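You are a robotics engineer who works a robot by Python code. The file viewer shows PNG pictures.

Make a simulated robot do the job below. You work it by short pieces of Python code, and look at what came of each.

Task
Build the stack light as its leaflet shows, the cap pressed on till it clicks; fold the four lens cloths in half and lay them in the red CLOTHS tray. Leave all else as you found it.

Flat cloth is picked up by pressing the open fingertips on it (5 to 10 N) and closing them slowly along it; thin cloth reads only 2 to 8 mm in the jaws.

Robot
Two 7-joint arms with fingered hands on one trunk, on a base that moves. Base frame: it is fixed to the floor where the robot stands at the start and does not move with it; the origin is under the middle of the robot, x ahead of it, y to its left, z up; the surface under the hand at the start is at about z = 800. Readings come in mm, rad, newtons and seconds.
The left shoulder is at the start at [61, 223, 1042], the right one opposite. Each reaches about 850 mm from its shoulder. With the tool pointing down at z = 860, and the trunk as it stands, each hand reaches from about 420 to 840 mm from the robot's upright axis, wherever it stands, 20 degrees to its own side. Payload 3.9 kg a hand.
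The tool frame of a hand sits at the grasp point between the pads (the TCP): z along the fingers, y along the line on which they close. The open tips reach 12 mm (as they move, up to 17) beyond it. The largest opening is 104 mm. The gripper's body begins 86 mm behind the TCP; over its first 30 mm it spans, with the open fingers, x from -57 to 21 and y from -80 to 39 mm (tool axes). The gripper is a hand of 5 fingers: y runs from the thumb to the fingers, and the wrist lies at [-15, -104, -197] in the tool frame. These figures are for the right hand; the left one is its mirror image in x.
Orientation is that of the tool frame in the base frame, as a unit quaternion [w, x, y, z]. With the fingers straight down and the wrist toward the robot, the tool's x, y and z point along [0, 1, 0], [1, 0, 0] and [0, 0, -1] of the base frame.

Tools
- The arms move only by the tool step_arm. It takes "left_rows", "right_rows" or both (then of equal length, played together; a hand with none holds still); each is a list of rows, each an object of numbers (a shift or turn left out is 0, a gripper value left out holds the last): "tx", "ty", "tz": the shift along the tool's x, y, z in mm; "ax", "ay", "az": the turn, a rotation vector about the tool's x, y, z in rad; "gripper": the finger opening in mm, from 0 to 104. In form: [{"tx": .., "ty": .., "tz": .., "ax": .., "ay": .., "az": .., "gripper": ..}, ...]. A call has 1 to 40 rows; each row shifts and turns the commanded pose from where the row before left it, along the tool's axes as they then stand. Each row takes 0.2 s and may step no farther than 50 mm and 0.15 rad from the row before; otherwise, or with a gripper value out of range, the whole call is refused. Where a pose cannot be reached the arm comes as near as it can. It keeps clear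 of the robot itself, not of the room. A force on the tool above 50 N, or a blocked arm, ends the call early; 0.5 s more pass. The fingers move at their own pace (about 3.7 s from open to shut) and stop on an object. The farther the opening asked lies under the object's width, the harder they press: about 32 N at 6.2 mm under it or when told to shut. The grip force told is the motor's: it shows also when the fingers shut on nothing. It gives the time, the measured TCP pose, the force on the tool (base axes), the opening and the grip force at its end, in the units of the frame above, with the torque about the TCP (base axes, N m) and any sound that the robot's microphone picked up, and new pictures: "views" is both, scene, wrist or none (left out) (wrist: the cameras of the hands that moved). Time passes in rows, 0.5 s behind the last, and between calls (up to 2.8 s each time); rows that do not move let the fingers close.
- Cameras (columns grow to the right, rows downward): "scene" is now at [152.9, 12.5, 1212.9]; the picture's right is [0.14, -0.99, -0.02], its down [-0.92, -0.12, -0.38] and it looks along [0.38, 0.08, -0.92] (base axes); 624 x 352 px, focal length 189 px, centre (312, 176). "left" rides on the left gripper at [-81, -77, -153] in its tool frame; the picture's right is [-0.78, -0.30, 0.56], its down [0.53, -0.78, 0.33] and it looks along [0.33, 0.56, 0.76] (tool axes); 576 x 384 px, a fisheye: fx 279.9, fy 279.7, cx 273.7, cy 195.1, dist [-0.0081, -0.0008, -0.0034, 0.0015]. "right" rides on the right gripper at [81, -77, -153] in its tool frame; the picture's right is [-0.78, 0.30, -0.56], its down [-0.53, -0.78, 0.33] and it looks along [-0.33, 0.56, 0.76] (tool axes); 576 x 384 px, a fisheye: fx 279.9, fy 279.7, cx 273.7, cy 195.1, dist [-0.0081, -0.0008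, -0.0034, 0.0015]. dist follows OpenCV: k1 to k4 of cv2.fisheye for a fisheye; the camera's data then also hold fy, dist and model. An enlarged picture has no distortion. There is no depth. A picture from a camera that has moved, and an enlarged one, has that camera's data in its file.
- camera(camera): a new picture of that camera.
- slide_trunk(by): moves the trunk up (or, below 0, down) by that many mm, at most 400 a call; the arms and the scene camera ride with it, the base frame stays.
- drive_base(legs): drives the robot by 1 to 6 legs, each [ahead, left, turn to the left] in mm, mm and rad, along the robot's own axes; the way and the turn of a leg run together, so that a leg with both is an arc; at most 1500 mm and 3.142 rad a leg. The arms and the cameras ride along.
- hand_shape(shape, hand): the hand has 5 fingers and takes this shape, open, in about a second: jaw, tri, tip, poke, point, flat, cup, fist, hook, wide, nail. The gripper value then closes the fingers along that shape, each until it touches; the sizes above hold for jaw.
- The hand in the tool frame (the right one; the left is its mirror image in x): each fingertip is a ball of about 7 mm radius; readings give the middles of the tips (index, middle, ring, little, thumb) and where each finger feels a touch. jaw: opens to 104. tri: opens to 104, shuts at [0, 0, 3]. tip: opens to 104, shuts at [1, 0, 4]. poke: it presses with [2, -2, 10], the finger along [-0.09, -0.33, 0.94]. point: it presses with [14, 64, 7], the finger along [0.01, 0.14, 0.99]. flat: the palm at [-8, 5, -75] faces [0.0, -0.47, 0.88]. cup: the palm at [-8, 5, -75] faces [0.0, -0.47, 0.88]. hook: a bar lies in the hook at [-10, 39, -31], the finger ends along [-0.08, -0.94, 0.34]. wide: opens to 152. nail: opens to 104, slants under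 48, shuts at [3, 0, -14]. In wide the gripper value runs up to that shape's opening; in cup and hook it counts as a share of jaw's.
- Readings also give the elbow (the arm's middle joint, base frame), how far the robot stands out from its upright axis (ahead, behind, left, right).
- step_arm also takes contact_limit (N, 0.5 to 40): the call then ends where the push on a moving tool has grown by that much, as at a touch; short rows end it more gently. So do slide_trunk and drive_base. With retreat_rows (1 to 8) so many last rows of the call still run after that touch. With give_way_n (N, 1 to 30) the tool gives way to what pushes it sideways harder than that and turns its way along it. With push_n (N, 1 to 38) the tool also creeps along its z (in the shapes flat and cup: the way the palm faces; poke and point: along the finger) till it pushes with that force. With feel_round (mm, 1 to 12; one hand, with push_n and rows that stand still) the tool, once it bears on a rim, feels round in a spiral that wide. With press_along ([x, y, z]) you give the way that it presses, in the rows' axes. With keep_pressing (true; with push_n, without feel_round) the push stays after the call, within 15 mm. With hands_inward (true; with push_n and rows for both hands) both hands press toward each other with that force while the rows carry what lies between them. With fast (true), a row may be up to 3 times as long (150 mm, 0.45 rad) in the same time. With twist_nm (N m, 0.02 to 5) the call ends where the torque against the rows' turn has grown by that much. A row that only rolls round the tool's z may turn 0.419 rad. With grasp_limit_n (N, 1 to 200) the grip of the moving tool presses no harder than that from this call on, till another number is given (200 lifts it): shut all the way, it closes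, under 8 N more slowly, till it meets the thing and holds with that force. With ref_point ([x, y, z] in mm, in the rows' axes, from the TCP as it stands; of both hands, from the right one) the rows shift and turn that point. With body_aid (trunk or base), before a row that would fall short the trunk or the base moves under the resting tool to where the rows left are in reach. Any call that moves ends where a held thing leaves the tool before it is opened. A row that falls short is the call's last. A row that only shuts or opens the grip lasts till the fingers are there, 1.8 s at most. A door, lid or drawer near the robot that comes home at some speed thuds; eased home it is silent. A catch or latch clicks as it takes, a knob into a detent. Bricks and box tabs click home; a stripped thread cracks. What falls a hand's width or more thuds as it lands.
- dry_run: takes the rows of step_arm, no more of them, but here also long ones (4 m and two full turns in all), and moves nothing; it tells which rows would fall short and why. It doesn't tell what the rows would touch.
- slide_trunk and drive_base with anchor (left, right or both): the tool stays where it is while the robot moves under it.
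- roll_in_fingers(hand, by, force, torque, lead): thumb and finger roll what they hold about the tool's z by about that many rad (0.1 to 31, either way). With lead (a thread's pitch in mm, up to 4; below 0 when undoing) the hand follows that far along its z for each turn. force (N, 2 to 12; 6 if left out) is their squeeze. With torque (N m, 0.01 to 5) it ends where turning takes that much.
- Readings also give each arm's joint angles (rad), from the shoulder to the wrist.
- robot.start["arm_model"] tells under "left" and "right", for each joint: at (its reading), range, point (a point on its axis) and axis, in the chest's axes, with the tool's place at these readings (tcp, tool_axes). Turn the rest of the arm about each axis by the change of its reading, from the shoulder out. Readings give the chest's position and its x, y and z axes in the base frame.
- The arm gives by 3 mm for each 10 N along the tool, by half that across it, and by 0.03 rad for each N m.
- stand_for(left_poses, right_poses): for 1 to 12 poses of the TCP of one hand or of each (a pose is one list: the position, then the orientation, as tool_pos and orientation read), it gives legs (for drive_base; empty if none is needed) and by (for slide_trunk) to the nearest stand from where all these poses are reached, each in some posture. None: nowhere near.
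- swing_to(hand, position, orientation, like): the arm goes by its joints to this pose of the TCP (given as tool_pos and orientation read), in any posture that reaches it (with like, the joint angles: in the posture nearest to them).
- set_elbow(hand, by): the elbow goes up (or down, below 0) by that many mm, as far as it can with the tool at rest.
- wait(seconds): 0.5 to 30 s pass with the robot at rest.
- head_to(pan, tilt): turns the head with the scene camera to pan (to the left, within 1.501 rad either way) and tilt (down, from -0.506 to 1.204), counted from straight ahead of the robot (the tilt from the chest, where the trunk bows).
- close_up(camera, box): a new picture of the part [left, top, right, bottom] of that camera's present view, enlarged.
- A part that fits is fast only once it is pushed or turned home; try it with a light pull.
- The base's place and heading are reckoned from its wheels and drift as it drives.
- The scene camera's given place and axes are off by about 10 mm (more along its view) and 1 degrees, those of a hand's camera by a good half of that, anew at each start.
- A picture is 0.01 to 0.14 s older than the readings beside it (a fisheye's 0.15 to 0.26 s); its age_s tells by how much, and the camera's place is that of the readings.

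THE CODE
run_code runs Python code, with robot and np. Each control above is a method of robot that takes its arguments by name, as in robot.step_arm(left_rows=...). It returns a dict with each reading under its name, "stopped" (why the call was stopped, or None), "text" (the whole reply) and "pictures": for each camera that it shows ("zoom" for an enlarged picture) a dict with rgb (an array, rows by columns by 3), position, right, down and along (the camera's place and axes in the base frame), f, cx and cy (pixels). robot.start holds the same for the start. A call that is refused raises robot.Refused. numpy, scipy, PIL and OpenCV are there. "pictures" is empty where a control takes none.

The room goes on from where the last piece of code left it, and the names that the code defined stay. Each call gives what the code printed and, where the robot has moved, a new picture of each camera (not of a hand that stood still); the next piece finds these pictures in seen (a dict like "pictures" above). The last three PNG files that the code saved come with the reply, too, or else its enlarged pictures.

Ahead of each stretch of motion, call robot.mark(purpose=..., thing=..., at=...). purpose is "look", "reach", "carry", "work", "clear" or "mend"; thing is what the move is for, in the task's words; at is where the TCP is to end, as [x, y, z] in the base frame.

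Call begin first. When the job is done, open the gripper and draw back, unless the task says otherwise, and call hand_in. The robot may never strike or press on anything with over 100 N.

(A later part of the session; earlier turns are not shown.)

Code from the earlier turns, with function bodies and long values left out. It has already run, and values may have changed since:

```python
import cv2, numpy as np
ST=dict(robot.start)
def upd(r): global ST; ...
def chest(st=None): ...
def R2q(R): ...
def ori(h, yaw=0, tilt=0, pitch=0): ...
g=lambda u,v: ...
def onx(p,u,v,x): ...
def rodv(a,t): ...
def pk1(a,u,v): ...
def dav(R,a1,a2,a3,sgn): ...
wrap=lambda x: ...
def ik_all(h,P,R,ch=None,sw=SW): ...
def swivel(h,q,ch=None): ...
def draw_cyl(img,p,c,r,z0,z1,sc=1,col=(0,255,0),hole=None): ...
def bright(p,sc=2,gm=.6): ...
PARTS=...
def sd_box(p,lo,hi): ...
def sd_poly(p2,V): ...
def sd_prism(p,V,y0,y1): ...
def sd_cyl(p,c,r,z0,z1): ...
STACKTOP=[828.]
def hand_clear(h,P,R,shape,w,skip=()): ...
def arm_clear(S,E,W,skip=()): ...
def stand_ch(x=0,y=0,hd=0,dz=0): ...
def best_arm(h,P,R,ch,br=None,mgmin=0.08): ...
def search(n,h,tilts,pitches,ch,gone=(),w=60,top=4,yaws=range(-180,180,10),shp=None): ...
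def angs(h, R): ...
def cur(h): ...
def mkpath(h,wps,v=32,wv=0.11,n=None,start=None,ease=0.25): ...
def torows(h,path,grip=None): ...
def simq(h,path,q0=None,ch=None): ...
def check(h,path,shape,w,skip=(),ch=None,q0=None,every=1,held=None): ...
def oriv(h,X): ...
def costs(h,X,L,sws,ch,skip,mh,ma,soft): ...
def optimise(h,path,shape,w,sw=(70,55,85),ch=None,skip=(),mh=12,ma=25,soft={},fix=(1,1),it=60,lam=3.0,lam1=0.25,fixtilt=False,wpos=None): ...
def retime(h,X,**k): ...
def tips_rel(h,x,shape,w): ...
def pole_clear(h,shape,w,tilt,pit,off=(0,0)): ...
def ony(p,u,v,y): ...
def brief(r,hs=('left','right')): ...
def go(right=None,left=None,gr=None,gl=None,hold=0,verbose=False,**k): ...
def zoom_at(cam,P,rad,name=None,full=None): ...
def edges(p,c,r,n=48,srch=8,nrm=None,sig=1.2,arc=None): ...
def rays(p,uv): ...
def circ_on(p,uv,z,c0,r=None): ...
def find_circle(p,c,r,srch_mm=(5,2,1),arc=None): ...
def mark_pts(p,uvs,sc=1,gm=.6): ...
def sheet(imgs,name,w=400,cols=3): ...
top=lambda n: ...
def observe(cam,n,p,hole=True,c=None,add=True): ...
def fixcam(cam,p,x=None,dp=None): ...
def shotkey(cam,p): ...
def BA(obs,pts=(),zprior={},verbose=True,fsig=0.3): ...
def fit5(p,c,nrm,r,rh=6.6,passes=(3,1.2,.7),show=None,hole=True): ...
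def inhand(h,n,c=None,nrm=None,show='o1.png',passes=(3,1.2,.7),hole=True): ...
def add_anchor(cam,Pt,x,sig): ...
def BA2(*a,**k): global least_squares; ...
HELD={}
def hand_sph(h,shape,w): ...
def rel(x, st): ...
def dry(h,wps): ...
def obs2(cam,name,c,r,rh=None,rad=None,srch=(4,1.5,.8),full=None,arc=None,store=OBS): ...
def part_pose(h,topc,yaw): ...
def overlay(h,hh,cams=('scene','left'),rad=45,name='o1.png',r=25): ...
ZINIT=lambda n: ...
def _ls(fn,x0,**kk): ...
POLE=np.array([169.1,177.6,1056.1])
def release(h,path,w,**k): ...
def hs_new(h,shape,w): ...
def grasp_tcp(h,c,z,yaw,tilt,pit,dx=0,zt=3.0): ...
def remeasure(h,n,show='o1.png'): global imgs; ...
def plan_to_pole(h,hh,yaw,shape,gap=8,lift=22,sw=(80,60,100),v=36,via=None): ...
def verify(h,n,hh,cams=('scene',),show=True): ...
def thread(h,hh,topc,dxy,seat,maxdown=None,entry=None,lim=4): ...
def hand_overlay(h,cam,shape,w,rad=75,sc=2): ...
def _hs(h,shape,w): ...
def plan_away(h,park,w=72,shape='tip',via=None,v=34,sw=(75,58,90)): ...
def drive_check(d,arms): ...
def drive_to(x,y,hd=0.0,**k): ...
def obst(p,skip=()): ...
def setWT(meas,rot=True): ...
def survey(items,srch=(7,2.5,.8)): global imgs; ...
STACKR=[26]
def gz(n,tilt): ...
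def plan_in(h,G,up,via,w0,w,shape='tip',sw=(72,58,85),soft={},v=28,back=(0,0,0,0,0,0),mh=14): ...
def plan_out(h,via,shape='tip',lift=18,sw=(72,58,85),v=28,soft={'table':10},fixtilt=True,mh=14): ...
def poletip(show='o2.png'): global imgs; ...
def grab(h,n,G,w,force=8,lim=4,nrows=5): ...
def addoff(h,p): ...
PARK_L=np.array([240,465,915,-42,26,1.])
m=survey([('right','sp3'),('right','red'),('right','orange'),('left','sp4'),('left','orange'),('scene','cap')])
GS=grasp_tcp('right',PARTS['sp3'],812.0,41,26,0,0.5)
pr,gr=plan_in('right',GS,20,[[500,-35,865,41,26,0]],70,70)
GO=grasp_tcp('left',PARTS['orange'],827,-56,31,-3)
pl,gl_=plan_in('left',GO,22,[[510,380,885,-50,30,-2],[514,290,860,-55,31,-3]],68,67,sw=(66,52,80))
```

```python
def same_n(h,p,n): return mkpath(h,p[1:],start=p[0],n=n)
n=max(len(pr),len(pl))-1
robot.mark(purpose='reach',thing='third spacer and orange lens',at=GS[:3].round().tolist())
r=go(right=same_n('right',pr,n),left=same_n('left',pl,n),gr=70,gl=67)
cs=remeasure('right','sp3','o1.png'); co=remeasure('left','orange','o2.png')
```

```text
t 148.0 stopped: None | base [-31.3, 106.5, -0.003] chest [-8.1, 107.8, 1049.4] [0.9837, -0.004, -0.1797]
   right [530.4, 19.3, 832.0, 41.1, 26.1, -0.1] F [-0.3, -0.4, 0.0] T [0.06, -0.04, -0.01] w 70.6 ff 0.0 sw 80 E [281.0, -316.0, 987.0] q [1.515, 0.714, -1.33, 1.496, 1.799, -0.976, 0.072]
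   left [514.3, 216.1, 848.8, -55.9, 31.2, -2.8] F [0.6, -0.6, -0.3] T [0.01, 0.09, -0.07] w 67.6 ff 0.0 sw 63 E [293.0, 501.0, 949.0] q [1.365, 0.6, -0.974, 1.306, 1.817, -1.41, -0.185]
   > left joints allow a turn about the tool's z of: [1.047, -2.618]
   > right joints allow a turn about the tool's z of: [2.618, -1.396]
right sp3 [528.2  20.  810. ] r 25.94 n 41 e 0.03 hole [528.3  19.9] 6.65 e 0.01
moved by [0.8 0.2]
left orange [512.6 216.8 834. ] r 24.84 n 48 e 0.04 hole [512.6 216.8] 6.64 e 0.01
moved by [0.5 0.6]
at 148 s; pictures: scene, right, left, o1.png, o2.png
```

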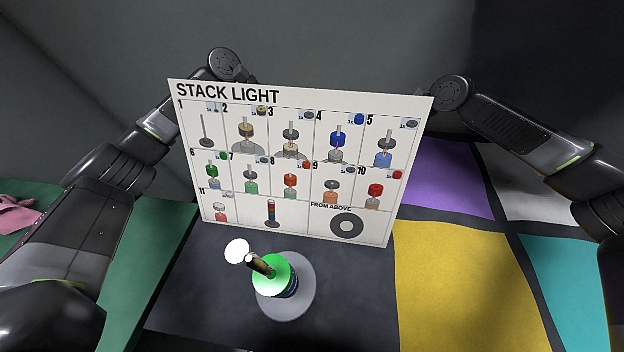

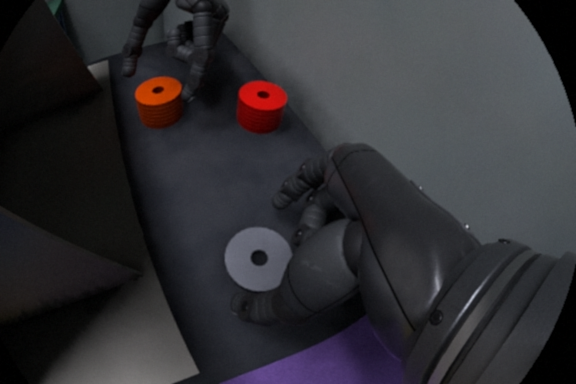

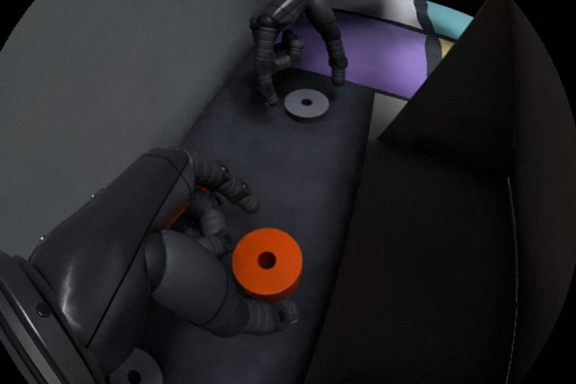

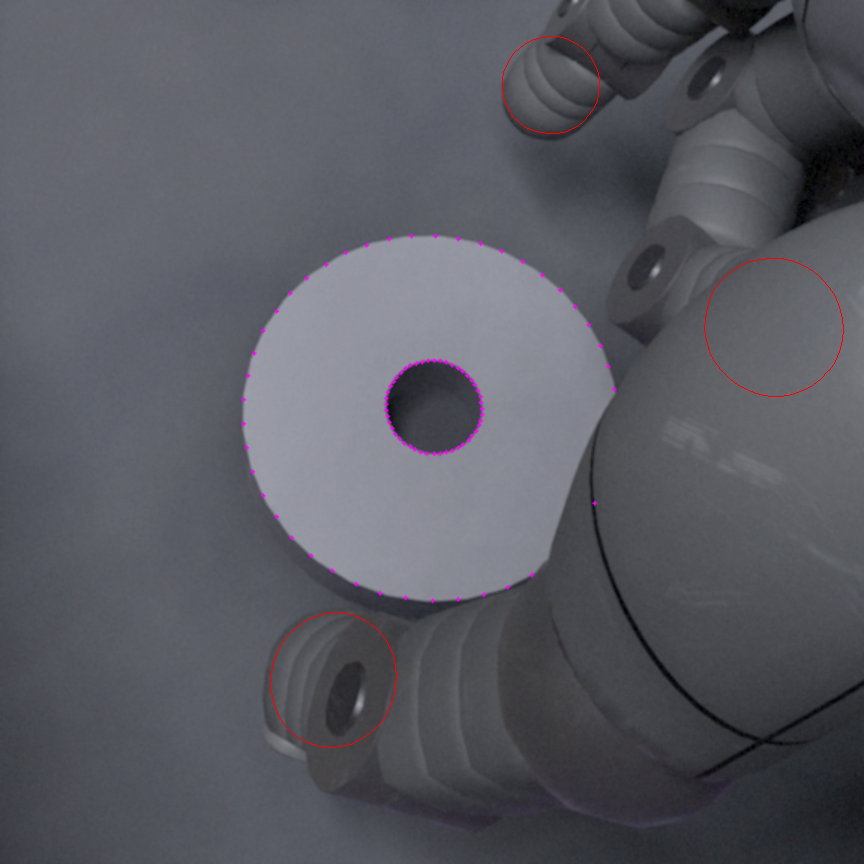

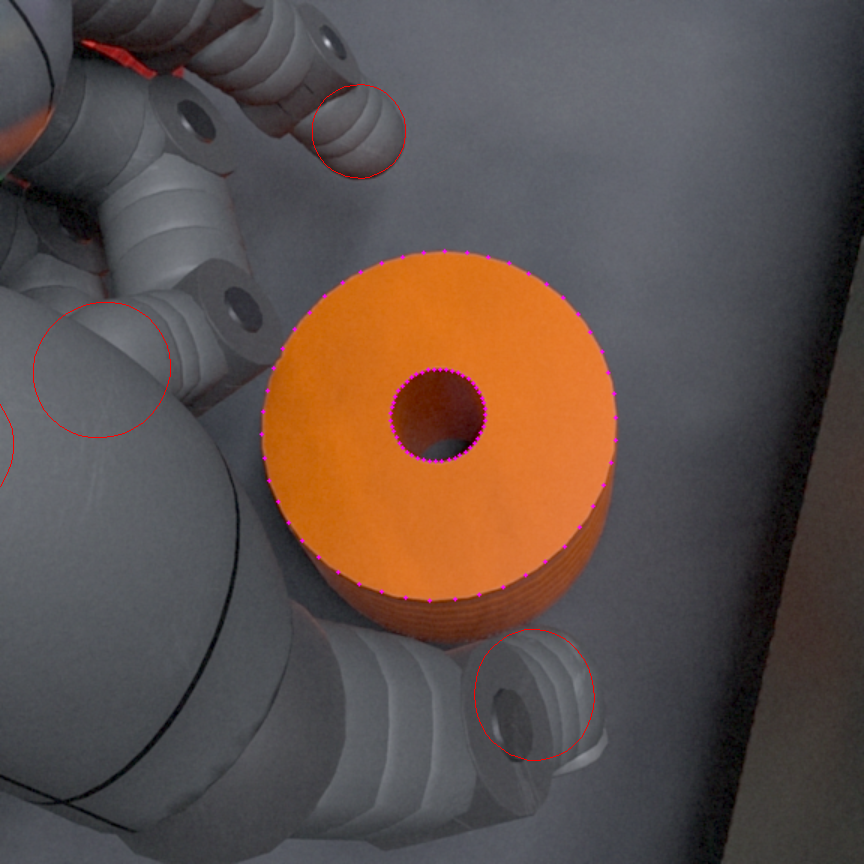

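```python
def grab2(nr_,Gr,wr,nl_,Gl,wl,force=7.5):
    r=go(right=mkpath('right',[Gr],n=5),left=mkpath('left',[Gl],n=5),gr=wr,gl=wl,contact_limit=4)
    if r['stopped'] and max(cur('right')[2]-Gr[2],cur('left')[2]-Gl[2])>2.5: return None
    rows=[dict(gripper=0),dict(tx=0)]
    r=upd(robot.step_arm(left_rows=rows,right_rows=rows,grasp_limit_n=force)); brief(r)
    inhand('right',nr_,top(nr_),show='o1.png'); inhand('left',nl_,top(nl_),show='o2.png'); return r
PARTS['sp3'][:2]=cs[:2]; PARTS['orange'][:2]=co[:2]
GS=grasp_tcp('right',PARTS['sp3'],812.0,41,26,-0.5,0); GO=grasp_tcp('left',PARTS['orange'],827,-56,31,-2.5)
r=grab2('sp3',GS,70,'orange',GO,67)
if r:
    PARTS.pop('sp3');PARTS.pop('orange'); HELD.update(right=(26,10),left=(25,34))
    pr,qr=plan_out('right',[[500,-40,865,41,26,-.5],[452,-108,910,42,26,-.5]])
    pl,ql=plan_out('left',[[516,290,865,-55,31,-2.5],[510,380,895,-50,31,-2.5],[475,470,930,-45,31,-2.5]],sw=(64,52,78))
```

```text
t 149.6 stopped: None | base [-31.3, 106.5, -0.003] chest [-8.2, 107.8, 1049.4] [0.9837, -0.004, -0.1797]
   right [529.6, 20.7, 812.4, 40.8, 25.7, -0.5] F [0.4, -0.3, -0.2] T [0.08, 0.02, 0.06] w 70.6 ff 0.0 sw 80 E [280.0, -315.0, 979.0] q [1.484, 0.709, -1.34, 1.496, 1.77, -0.948, 0.073]
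   left [514.6, 217.5, 826.7, -55.9, 30.7, -2.7] F [0.6, -0.3, -0.6] T [-0.04, 0.08, -0.07] w 67.6 ff 0.0 sw 64 E [289.0, 503.0, 942.0] q [1.34, 0.609, -1.004, 1.3, 1.82, -1.367, -0.225]
   > left joints allow a turn about the tool's z of: [1.047, -2.793]
   > right joints allow a turn about the tool's z of: [2.618, -1.396]
t 151.8 stopped: None | base [-31.3, 106.5, -0.003] chest [-8.2, 107.8, 1049.4] [0.9837, -0.004, -0.1797]
   left_mean force [0.63, -0.37, -0.52]
   left_touch [[0.2, 21.7, 3.7], None, None, None, [1.3, -27.0, 3.2]]
   right_mean force [0.36, -0.28, -0.16]
   right_touch [[1.0, 23.6, 3.4], None, None, None, [0.4, -26.7, 2.8]]
   left [514.6, 217.3, 826.6, -55.9, 30.7, -2.7] F [0.5, -0.2, -0.5] T [-0.09, 0.09, -0.06] w 41.9 ff 7.3 sw 64 E [289.0, 503.0, 942.0] q [1.339, 0.609, -1.004, 1.3, 1.82, -1.365, -0.223]
   right [529.5, 20.5, 812.3, 40.7, 25.7, -0.5] F [0.2, -0.3, -0.2] T [0.08, 0.02, 0.04] w 45.1 ff 7.2 sw 80 E [280.0, -315.0, 979.0] q [1.484, 0.709, -1.34, 1.496, 1.77, -0.948, 0.073]
right sp3 top centre [528.59  20.25 809.54] axis lean deg [-0.3  -0.19] inl 0.92 e 0.022 | tool [-0.75 -0.92  2.84] [ 0.434  -0.0136 -0.9008]
left orange top centre [511.69 218.39 832.61] axis lean deg [ 0.23 -0.17] inl 0.98 e 0.023 | tool [-5.04 -3.08 -4.15] [-0.5105 -0.0436 -0.8588]
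0 [530, 20, 812, 41, 26, -1] table:-1 wall:38 | sw 80 arm table:47 wall:90 shelf:84 | j4 1.03
2 [529, 16, 836, 41, 26, -1] table:23 leaf:32 | sw 79 arm table:57 wall:90 shelf:74 | j6 1.02
4 [518, -18, 866, 42, 26, -1] leaf:24 wall:48 | sw 79 arm table:68 wall:96 shelf:69 | j6 0.93
6 [494, -54, 886, 43, 26, 0] leaf:48 wall:70 | sw 79 arm table:72 shelf:97 shelf:68 | j6 0.89
8 [467, -90, 902, 42, 26, 0] shelf:75 leaf:83 | sw 79 arm table:76 shelf:81 shelf:59 | j4 0.81
10 [452, -108, 910, 42, 26, 0] shelf:67 table:97 | sw 79 arm shelf:73 shelf:73 shelf:54 | j4 0.77
every row is in reach
0 [515, 217, 827, -56, 31, -3] table:-1 foot:28 | sw 64 arm leaf:17 leaf:31 leaf:26 | j6 0.64
2 [514, 221, 847, -56, 31, -3] table:19 foot:33 | sw 64 arm leaf:17 leaf:28 leaf:25 | j6 0.61
4 [511, 257, 876, -55, 31, -3] leaf:28 table:49 | sw 64 arm leaf:31 leaf:41 leaf:39 | j6 0.55
6 [505, 305, 895, -53, 31, -2] leaf:24 gus:48 | sw 64 arm leaf:58 leaf:66 leaf:67 | j6 0.50
8 [497, 354, 908, -51, 31, -2] leaf:35 gus:61 | sw 64 arm green:70 leaf:100 leaf:103 | j6 0.45
10 [488, 404, 918, -48, 31, -2] leaf:72 wall:87 | sw 64 arm green:80 wall:121 wall:121 | j6 0.40
12 [479, 450, 926, -46, 31, -2] wall:99 table:102 | sw 64 arm green:89 wall:137 wall:137 | j6 0.34
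14 [475, 470, 930, -45, 31, -2] wall:104 table:112 | sw 64 arm green:94 base:140 base:140 | j6 0.32
every row is in reach
at 152 s; pictures: scene, right, left, o1.png, o2.png
```

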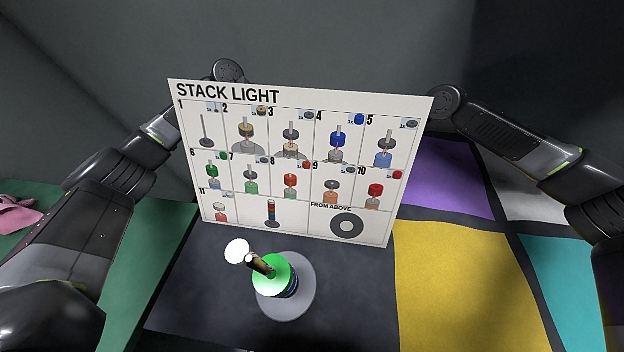

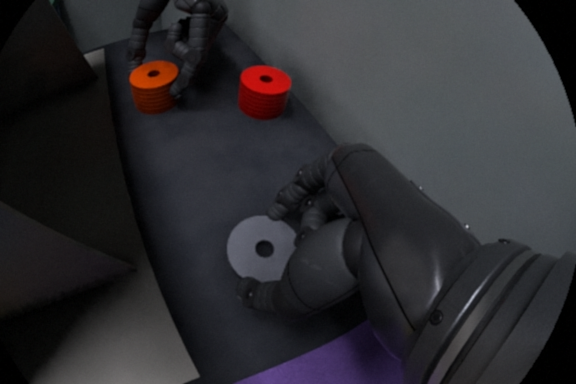

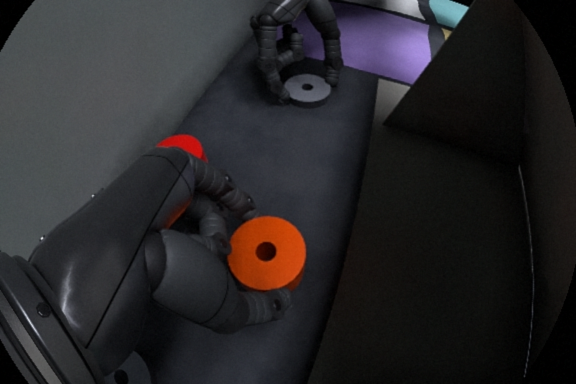

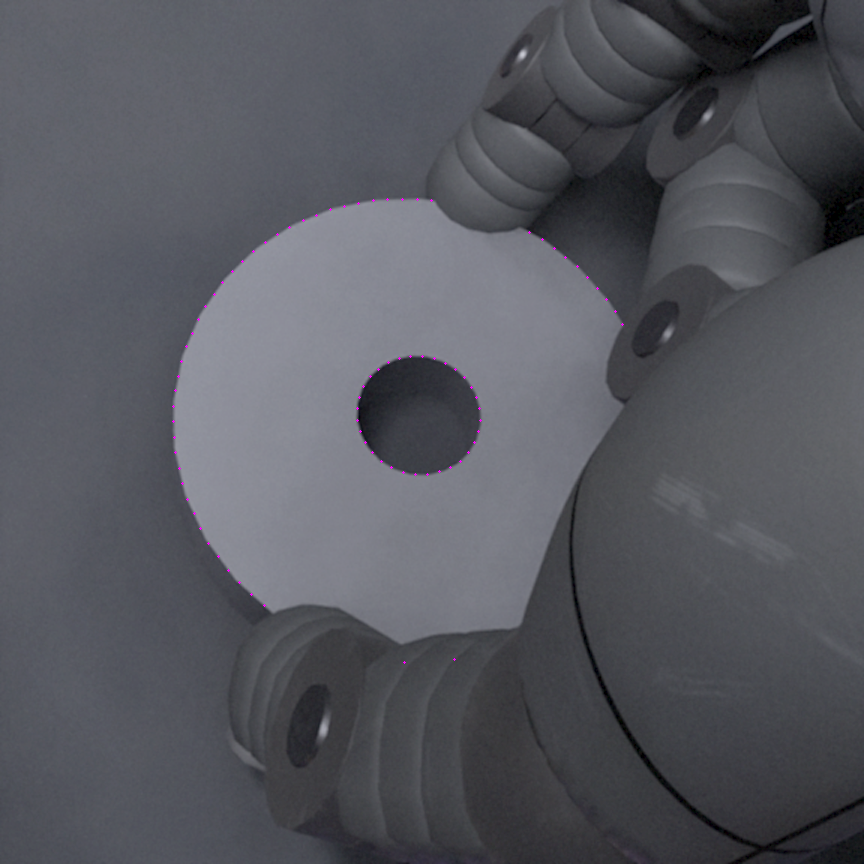

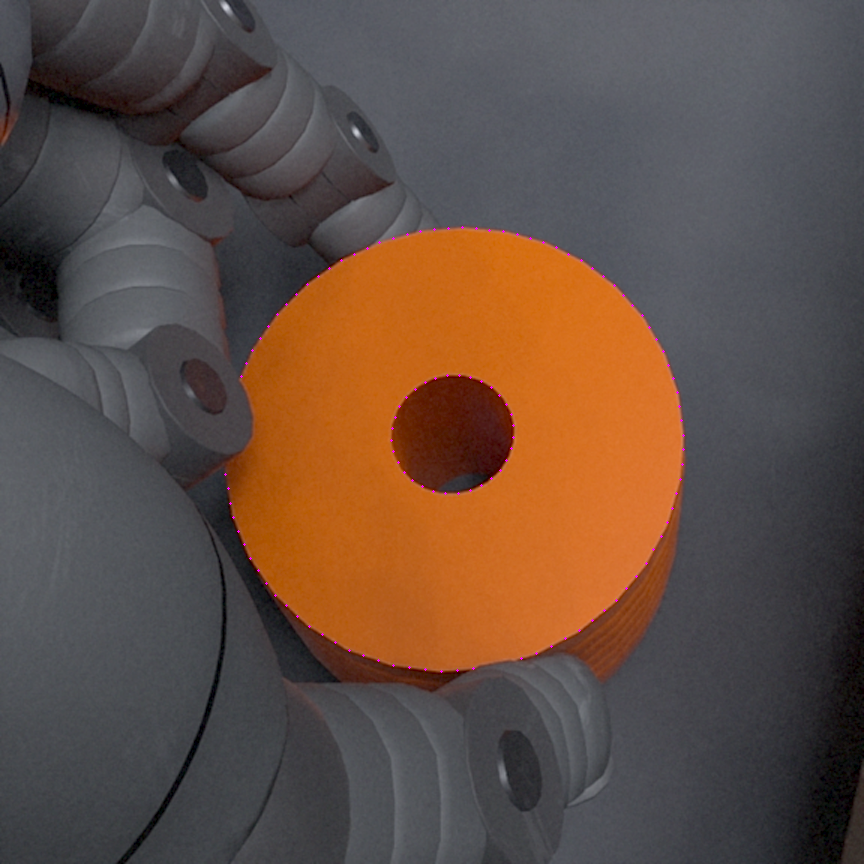

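```python
n=max(len(pr),len(pl))-1
robot.mark(purpose='carry',thing='third spacer and orange lens',at=[172,172,967])
r=go(right=same_n('right',pr,n),left=same_n('left',pl,n))
if not r['stopped']:
    r=drive_to(-270,104,ST['robot x, y, heading'][2])
    m=survey([('scene','pole'),('scene','cap')]); setWT(m,rot=False)
    ct=poletip(None); POLE[:2]=ct[:2]
    c,nr=inhand('right','sp3',show=None)
    pr=plan_to_pole('right',10,42,'tip',lift=0,via=[[198,-25,1015,42,26,-.5]])
```

```text
t 155.0 stopped: None | base [-31.3, 106.5, -0.003] chest [-8.9, 108.2, 1048.6] [0.9837, -0.0041, -0.1799]
   left_touch [[-0.6, 21.9, 3.6], None, None, None, [0.6, -26.4, 2.9]]
   right_touch [[0.9, 23.7, 3.4], None, None, None, [-1.1, -25.9, 3.0]]
   right [452.1, -108.2, 909.2, 42.4, 26.3, -0.5] F [0.1, -0.5, -0.2] T [0.08, 0.0, 0.03] w 44.9 ff 7.2 sw 79 E [186.0, -402.0, 1019.0] q [1.557, 1.115, -1.196, 1.737, 2.009, -1.185, -0.031]
   left [476.3, 470.6, 930.5, -45.2, 31.1, -2.3] F [0.7, -0.8, -0.8] T [0.04, 0.09, -0.09] w 41.9 ff 7.3 sw 62 E [201.0, 607.0, 997.0] q [1.412, 1.049, -0.805, 1.19, 2.0, -1.705, -0.375]
   > left joints allow a turn about the tool's z of: [0.698, -2.793]
   > right joints allow a turn about the tool's z of: [3.316, -1.571]
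t 157.5 stopped: None | base [-266.2, 106.7, 0.001] chest [-244.9, 104.9, 1048.6] [0.9836, -0.0021, -0.1804]
   left_touch [[-0.1, 21.8, 3.8], None, None, None, [0.4, -27.1, 2.5]]
   right_touch [[0.4, 23.7, 4.1], None, None, None, [-1.2, -26.3, 3.5]]
   left [239.3, 468.2, 929.5, -45.1, 31.1, -2.4] F [0.3, -0.4, -0.6] T [0.02, 0.05, -0.04] w 41.9 ff 7.2 sw 62 E [-36.0, 604.0, 997.0] q [1.41, 1.049, -0.805, 1.192, 2.0, -1.703, -0.375]
   right [216.7, -110.6, 908.9, 42.5, 26.3, -0.5] F [-0.3, -0.7, 0.1] T [0.06, -0.03, -0.01] w 44.9 ff 8.1 sw 79 E [-49.0, -405.0, 1019.0] q [1.559, 1.114, -1.196, 1.735, 2.009, -1.187, -0.031]
   > stands out: [590.0, 430.0, 580.0, 580.0]
scene pole [169.3 172.3 954. ] r 24.80 n 43 e 0.03
scene cap [217.1 283.4 818. ] r 24.87 n 48 e 0.03
drift 0.0 [ 3.6 -4.9] res {'pole': np.float64(1.2), 'cap': np.float64(1.2)}
scene p [ 170.4  171.9 1056.1] r 2.98 n 45 e 0.04
right sp3 top centre [ 215.91 -110.82  905.89] axis lean deg [ 0.12 -1.11] inl 0.95 e 0.026 | tool [-0.87 -0.86  2.94] [ 0.4283 -0.0198 -0.9034]
0 [217, -111, 909, 43, 26, 0] leaf:71 table:95 | sw 79 arm table:97 shelf:126 shelf:126 | j4 0.78
2 [213, -97, 932, 42, 26, 0] leaf:75 shelf:107 | sw 77 arm table:99 shelf:114 shelf:114 | j4 0.76
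4 [205, -62, 980, 42, 26, 0] leaf:91 shelf:93 | sw 75 arm shelf:100 shelf:100 shelf:100 | j4 0.73
6 [197, -17, 1021, 42, 26, -1] shelf:93 leaf:105 | sw 74 arm shelf:102 shelf:102 shelf:102 | j4 0.72
8 [190, 36, 1054, 42, 26, -1] shelf:96 pole:106 | sw 75 arm shelf:108 shelf:108 shelf:108 | j6 0.72
10 [183, 96, 1079, 42, 25, -1] pole:49 base:116 | sw 78 arm shelf:124 shelf:124 shelf:124 | j6 0.73
12 [174, 153, 1091, 42, 25, -1] pole:22 base:124 | sw 81 arm shelf:145 shelf:148 shelf:156 | j6 0.76
14 [171, 172, 1077, 42, 25, -1] pole:16 base:110 | sw 83 arm shelf:150 shelf:154 shelf:164 | j6 0.79
every row is in reach
at 157 s; pictures: scene, right, left, o1.png
```

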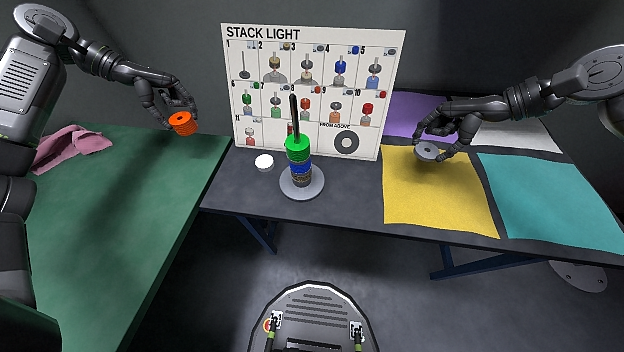

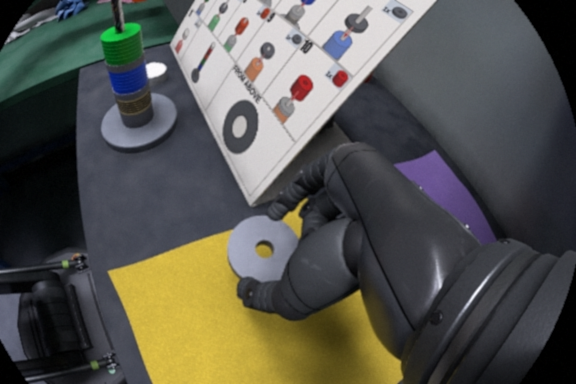

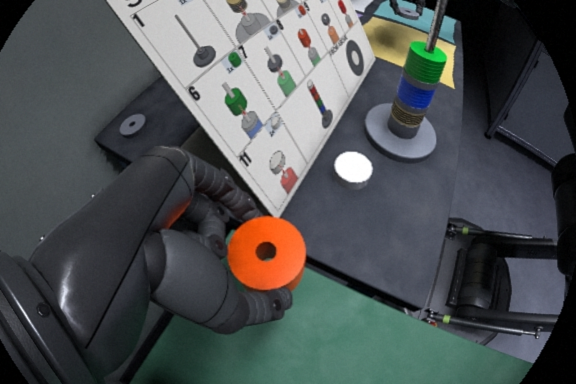

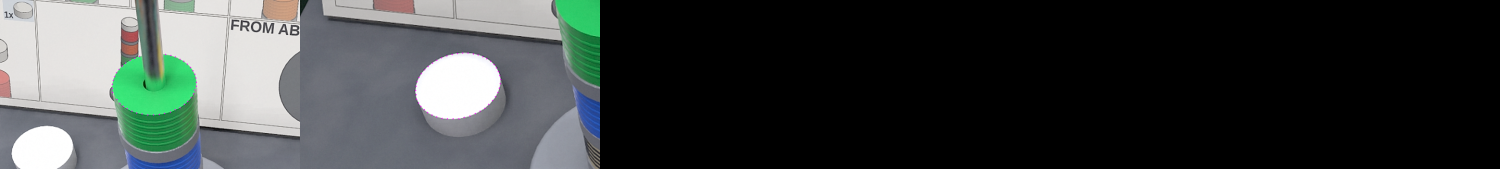

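```python
robot.mark(purpose='carry',thing='third spacer',at=[171,172,967])
r=go(right=addoff('right',pr))
c,nr,out=verify('right','sp3',10)
```

```text
t 161.5 stopped: None | base [-266.2, 106.7, 0.001] chest [-245.1, 106.3, 1048.9] [0.9837, -0.0023, -0.1798]
   left_touch [[0.3, 21.7, 4.7], None, None, None, [0.9, -26.8, 3.0]]
   right_touch [[-0.5, 24.4, 3.7], None, None, None, [0.5, -26.1, 3.3]]
   right [170.2, 172.1, 1076.7, 42.0, 25.5, -0.7] F [-0.2, -0.4, -0.2] T [0.07, -0.03, 0.0] w 44.2 ff 7.2 sw 82 E [85.0, -239.0, 1128.0] q [2.011, 0.429, -1.232, 1.7, 1.805, -1.218, 0.791]
   > right joints allow a turn about the tool's z of: [2.094, -2.094]
right sp3 top centre [ 169.51  172.06 1073.39] axis lean deg [0.27 0.38] inl 0.92 e 0.037 | tool [-0.82 -0.56  3.26] [ 0.4311 -0.0058 -0.9023]
  scene [ 169.98  172.21 1073.55] [0.51 0.53] 0.88 0.033 bottom off pole [-0.54  0.24]
at 161 s; pictures: scene, right, o1.png
```

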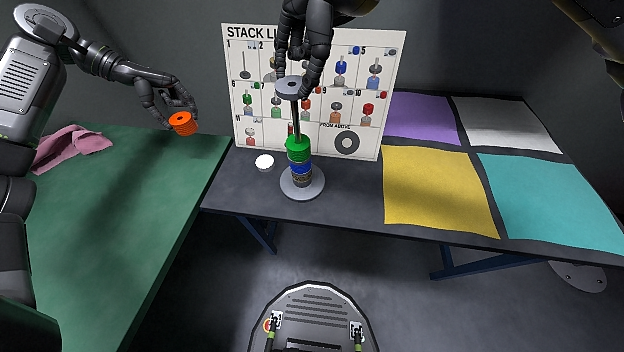

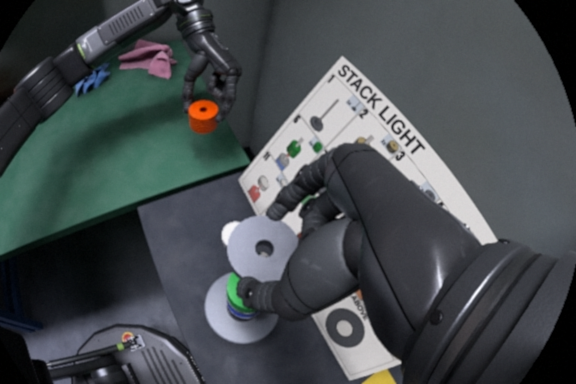

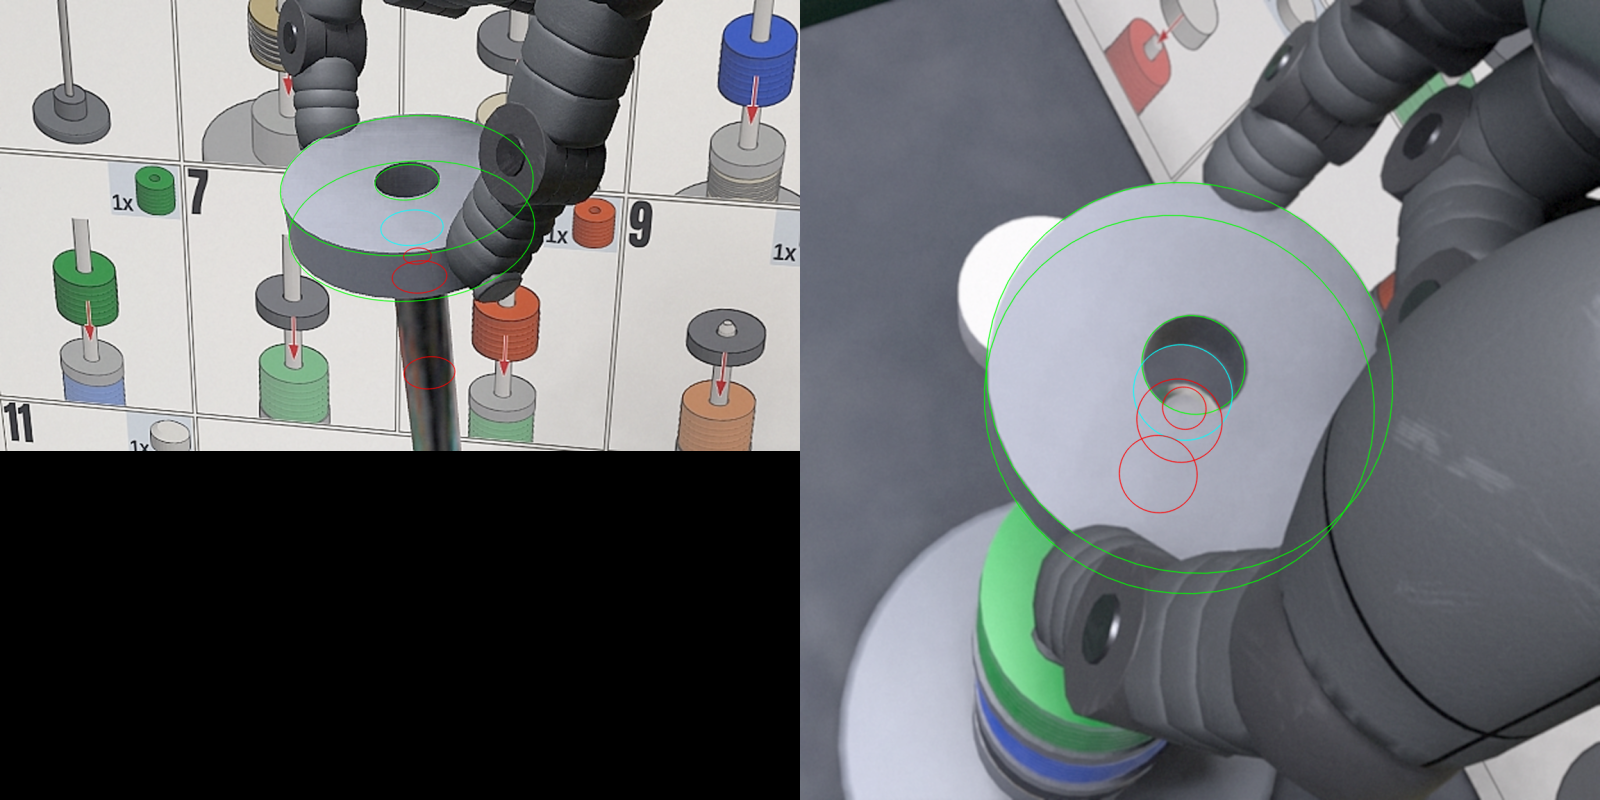

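```python
r=thread('right',10,c,(0.2,-0.2),954)
c,nr=inhand('right','sp3')
hs_keep=dict(HELD); HELD.clear()
ch=stand_ch(-30,106)
for h in('right','left'):
  for x in search('red',h,(0,-10,-18,-25),(0,),ch,(),w=66,yaws=range(-130,131,10),top=6,shp='tip'): print('  red',h,x[1:])
for x in search('sp4','left',(25,10,0,-15),(0,),ch,(),w=70,yaws=range(-130,60,10),top=10,shp='tip'): print('  sp4',x[1:])
for x in search('sp4','left',(25,),(0,),ch,(),w=70,yaws=range(-40,60,5),top=4,shp='tip'): print('  sp4',x[1:])
HELD.update(hs_keep)
```

```text
t 162.9 stopped: None | base [-266.2, 106.7, 0.001] chest [-244.8, 106.3, 1048.4] [0.9836, -0.0023, -0.1806]
   left_touch [[0.5, 21.9, 4.3], None, None, None, [1.2, -27.1, 2.5]]
   right_touch [[-0.5, 23.8, 4.0], None, None, None, [-0.5, -25.9, 1.9]]
   right [170.3, 171.9, 1055.3, 42.1, 25.5, -1.0] F [-0.2, -0.5, -0.2] T [0.07, -0.02, 0.0] w 44.4 ff 7.7 sw 83 E [85.0, -244.0, 1121.0] q [1.991, 0.449, -1.271, 1.738, 1.785, -1.175, 0.798]
   > right joints allow a turn about the tool's z of: [2.269, -2.094]
t 164.7 stopped: None | base [-266.2, 106.7, 0.001] chest [-244.7, 106.3, 1048.2] [0.9835, -0.0023, -0.1809]
   left_touch [[0.3, 22.1, 3.9], None, None, None, [1.7, -27.1, 3.1]]
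   right_touch [[0.1, 24.2, 3.8], None, None, None, [-1.0, -25.9, 2.0]]
   right [170.0, 171.6, 967.8, 42.1, 25.5, -1.0] F [-0.5, -0.1, -0.3] T [0.06, -0.07, -0.04] w 44.4 ff 7.3 sw 85 E [87.0, -258.0, 1076.0] q [1.852, 0.497, -1.368, 1.868, 1.625, -1.038, 0.833]
   > right joints allow a turn about the tool's z of: [2.793, -2.269]
right sp3 top centre [170.56 173.46 961.02] axis lean deg [-2.23  2.14] inl 0.68 e 0.109 | tool [-1.85  1.6   6.58] [ 0.4769 -0.0202 -0.8787]
  red right (110, -25, 0, 18, 'wall', 30, 'leaf', 60)
  red right (100, -25, 0, 17, 'wall', 28, 'leaf', 70)
  red right (90, -25, 0, 16, 'wall', 23, 'leaf', 60)
  red right (100, -18, 0, 10, 'wall', 22, 'leaf', 60)
  red right (90, -18, 0, 9, 'wall', 20, 'leaf', 60)
  red right (80, -25, 0, 11, 'wall', 16, 'leaf', 60)
  red left (-100, -25, 0, 17, 'wall', -5, 'leaf', 70)
  red left (-110, -25, 0, 17, 'wall', -6, 'leaf', 60)
  red left (-90, -18, 0, 8, 'wall', -6, 'leaf', 140)
  red left (-90, -25, 0, 14, 'wall', -7, 'leaf', 60)
  red left (-90, -10, 0, 1, 'wall', -7, 'leaf', 140)
  red left (-100, -10, 0, 3, 'wall', -9, 'leaf', 140)
  sp4 (-90, -15, 0, 34, 'wall', 74, 'wall', 70)
  sp4 (-80, -15, 0, 30, 'wall', 69, 'leaf', 80)
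  sp4 (-100, -15, 0, 36, 'wall', 56, 'wall', 50)
  sp4 (-70, -15, 0, 27, 'wall', 59, 'leaf', 70)
  sp4 (-60, -15, 0, 25, 'wall', 46, 'leaf', 70)
  sp4 (10, 25, 0, 22, 'wall', 43, 'leaf', 70)
  sp4 (0, 25, 0, 20, 'wall', 62, 'leaf', 80)
  sp4 (-10, 10, 0, 20, 'wall', 39, 'leaf', 70)
  sp4 (-10, 25, 0, 18, 'wall', 77, 'leaf', 80)
  sp4 (-110, -15, 0, 30, 'wall', 37, 'wall', 40)
  sp4 (10, 25, 0, 22, 'wall', 43, 'leaf', 70)
  sp4 (5, 25, 0, 21, 'wall', 53, 'leaf', 70)
  sp4 (0, 25, 0, 20, 'wall', 62, 'leaf', 80)
  sp4 (-5, 25, 0, 19, 'wall', 70, 'leaf', 80)
at 165 s; pictures: scene, right, o1.png
```

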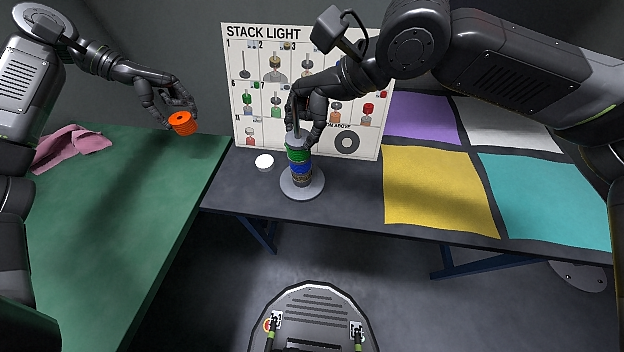

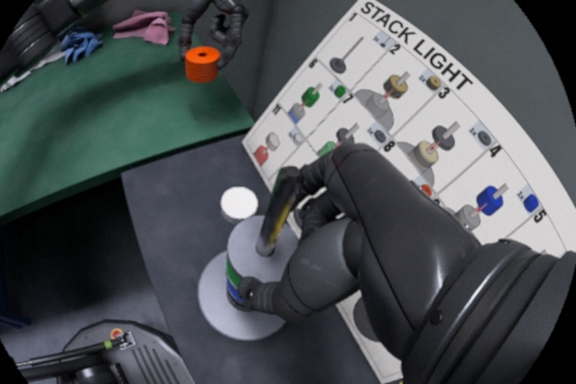

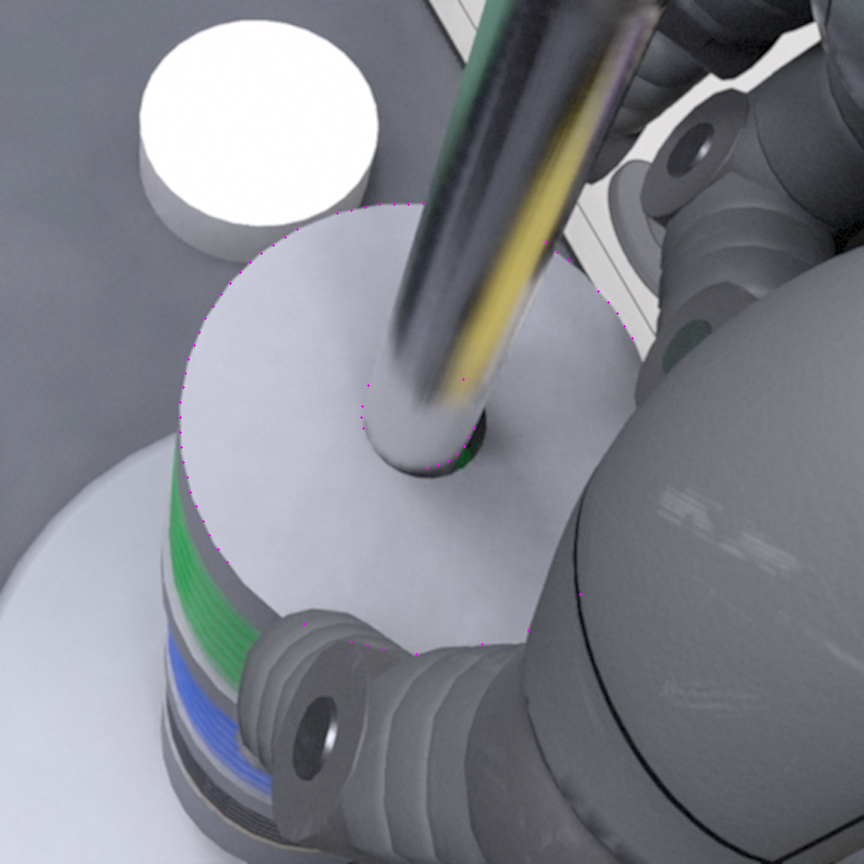

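```python
HELD.pop('right'); STACKTOP[0]=964.; STACKR[0]=26
PARK_R=np.array([225,-135,905,78,-12,0.])
pr,qr=plan_away('right',PARK_R,w=68,via=[[205,10,955,55,14,0]],sw=(80,62,92))
drive_check((236,0),{'right':(PARK_R,qr,'tip')})
```

```text
0 [170, 172, 968, 42, 25, -1] base:8 pole:9 | sw 85 arm pole:121 pole:121 pole:121 | j4 0.65
2 [187, 154, 976, 42, 25, -1] base:15 pole:33 | sw 83 arm table:129 pole:141 pole:141 | j4 0.70
4 [215, 105, 983, 45, 22, -1] base:51 leaf:70 | sw 81 arm shelf:104 shelf:104 shelf:104 | j4 0.78
6 [230, 44, 974, 51, 16, -1] leaf:56 gus:64 | sw 79 arm shelf:76 shelf:76 shelf:76 | j6 0.79
8 [233, -14, 956, 59, 8, -1] leaf:50 gus:70 | sw 78 arm shelf:81 shelf:81 shelf:81 | j6 0.75
10 [231, -68, 935, 67, -1, 0] leaf:53 shelf:94 | sw 78 arm shelf:101 shelf:101 shelf:101 | j4 0.71
12 [227, -114, 914, 75, -9, 0] leaf:63 table:103 | sw 79 arm table:102 shelf:126 shelf:126 | j4 0.66
14 [225, -135, 905, 78, -12, 0] leaf:76 table:94 | sw 79 arm table:106 shelf:138 shelf:138 | j4 0.64
every row is in reach
right [ 225. -135.  905.] leaf:74 arm shelf:138 E [ -57. -410. 1030.]
right [ 264. -135.  905.] leaf:57 arm shelf:106 E [ -18. -410. 1030.]
right [ 304. -135.  905.] leaf:48 arm shelf:79 E [  21. -410. 1030.]
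right [ 343. -135.  905.] leaf:45 arm shelf:60 E [  61. -410. 1030.]
right [ 382. -135.  905.] shelf:47 arm shelf:54 E [ 100. -410. 1030.]
right [ 422. -135.  905.] shelf:47 arm shelf:54 E [ 139. -410. 1030.]
right [ 461. -135.  905.] shelf:47 arm shelf:54 E [ 179. -410. 1030.]
at 165 s; pictures: scene
```

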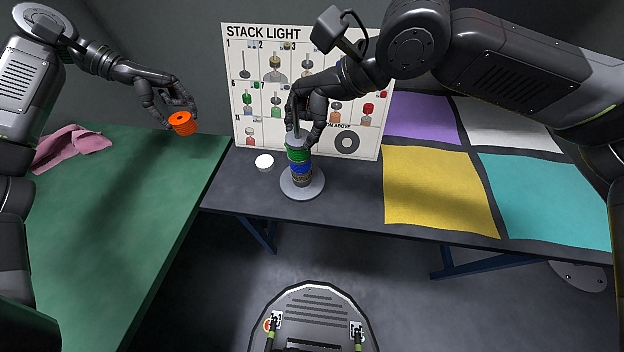

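```python
robot.mark(purpose='clear',thing='third spacer',at=PARK_R[:3].tolist())
r=release('right',pr,68)
ct=poletip(None); print(ct-POLE); POLE[:2]=ct[:2]
c,nr=inhand('left','orange',show=None)
pl=plan_to_pole('left',34,-44,'tip',lift=0,via=[[208,375,1030,-44,31,-2.5]])
if not r['stopped'] and np.linalg.norm(ct[:2]-[170.4,171.9])<3:
    robot.mark(purpose='carry',thing='orange lens',at=[171,171,991])
    r=go(left=addoff('left',pl))
    c,nr,out=verify('left','orange',34)
```

```text
t 169.9 stopped: None | base [-266.2, 106.7, 0.001] chest [-245.6, 105.0, 1049.3] [0.9839, -0.0021, -0.179]
   left_touch [[0.1, 22.0, 3.2], None, None, None, [0.8, -27.7, 2.8]]
   right [224.7, -134.9, 906.1, 78.0, -11.8, -0.4] F [-0.3, -0.4, -0.5] T [0.11, -0.06, 0.0] w 68.1 ff 0.0 sw 78 E [-57.0, -409.0, 1029.0] q [1.607, 1.143, -1.197, 1.876, 1.831, -1.199, -0.726]
   > right joints allow a turn about the tool's z of: [3.142, -2.618]
scene p [ 170.3  172.  1056.1] r 2.99 n 46 e 0.03
[-0.15699719  0.13397494  0.        ]
left orange top centre [235.58 468.26 935.8 ] axis lean deg [ 0.32 -0.09] inl 0.98 e 0.026 | tool [-5.25 -2.86 -3.92] [-0.5139 -0.0367 -0.8571]
0 [239, 468, 930, -45, 31, -2] leaf:70 green:102 | sw 62 arm green:93 green:145 green:191 | j6 0.30
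2 [232, 453, 952, -45, 31, -2] leaf:72 green:124 | sw 61 arm green:96 green:150 green:192 | j6 0.31
4 [218, 414, 997, -44, 31, -2] leaf:85 gus:132 | sw 59 arm green:105 green:162 green:194 | j6 0.31
6 [206, 366, 1036, -44, 31, -2] leaf:101 gus:135 | sw 57 arm green:116 green:174 green:194 | j6 0.33
8 [198, 310, 1069, -44, 31, -2] pole:111 base:121 | sw 56 arm green:131 green:187 green:194 | j6 0.36
10 [190, 249, 1093, -44, 31, -2] pole:51 base:107 | sw 56 arm green:146 green:192 green:194 | j6 0.40
12 [178, 191, 1106, -44, 31, -2] pole:22 base:114 | sw 59 arm green:156 green:194 green:194 | j6 0.46
14 [174, 172, 1092, -44, 31, -2] pole:15 base:100 | sw 60 arm green:147 green:194 green:194 | j6 0.50
every row is in reach
t 173.9 stopped: None | base [-266.2, 106.7, 0.001] chest [-245.1, 103.9, 1048.3] [0.9836, -0.0019, -0.1805]
   left_touch [[-0.2, 22.1, 3.9], None, None, None, [1.0, -27.5, 2.8]]
   left [172.3, 171.7, 1092.2, -43.9, 31.1, -2.3] F [0.3, -0.8, -0.6] T [0.05, 0.04, -0.04] w 41.4 ff 7.4 sw 60 E [58.0, 519.0, 1061.0] q [1.777, 0.672, -0.873, 1.714, 1.92, -1.506, 0.6]
   > left joints allow a turn about the tool's z of: [1.745, -2.443]
left orange top centre [ 169.34  171.86 1097.83] axis lean deg [-0.02  0.09] inl 0.97 e 0.025 | tool [-4.8  -2.64 -3.8 ] [-0.516  -0.042  -0.8556]
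  scene [ 170.75  172.05 1098.21] [-0.02  0.02] 0.94 0.035 bottom off pole [0.5  0.03]
at 174 s; pictures: scene, right, left, o1.png
```

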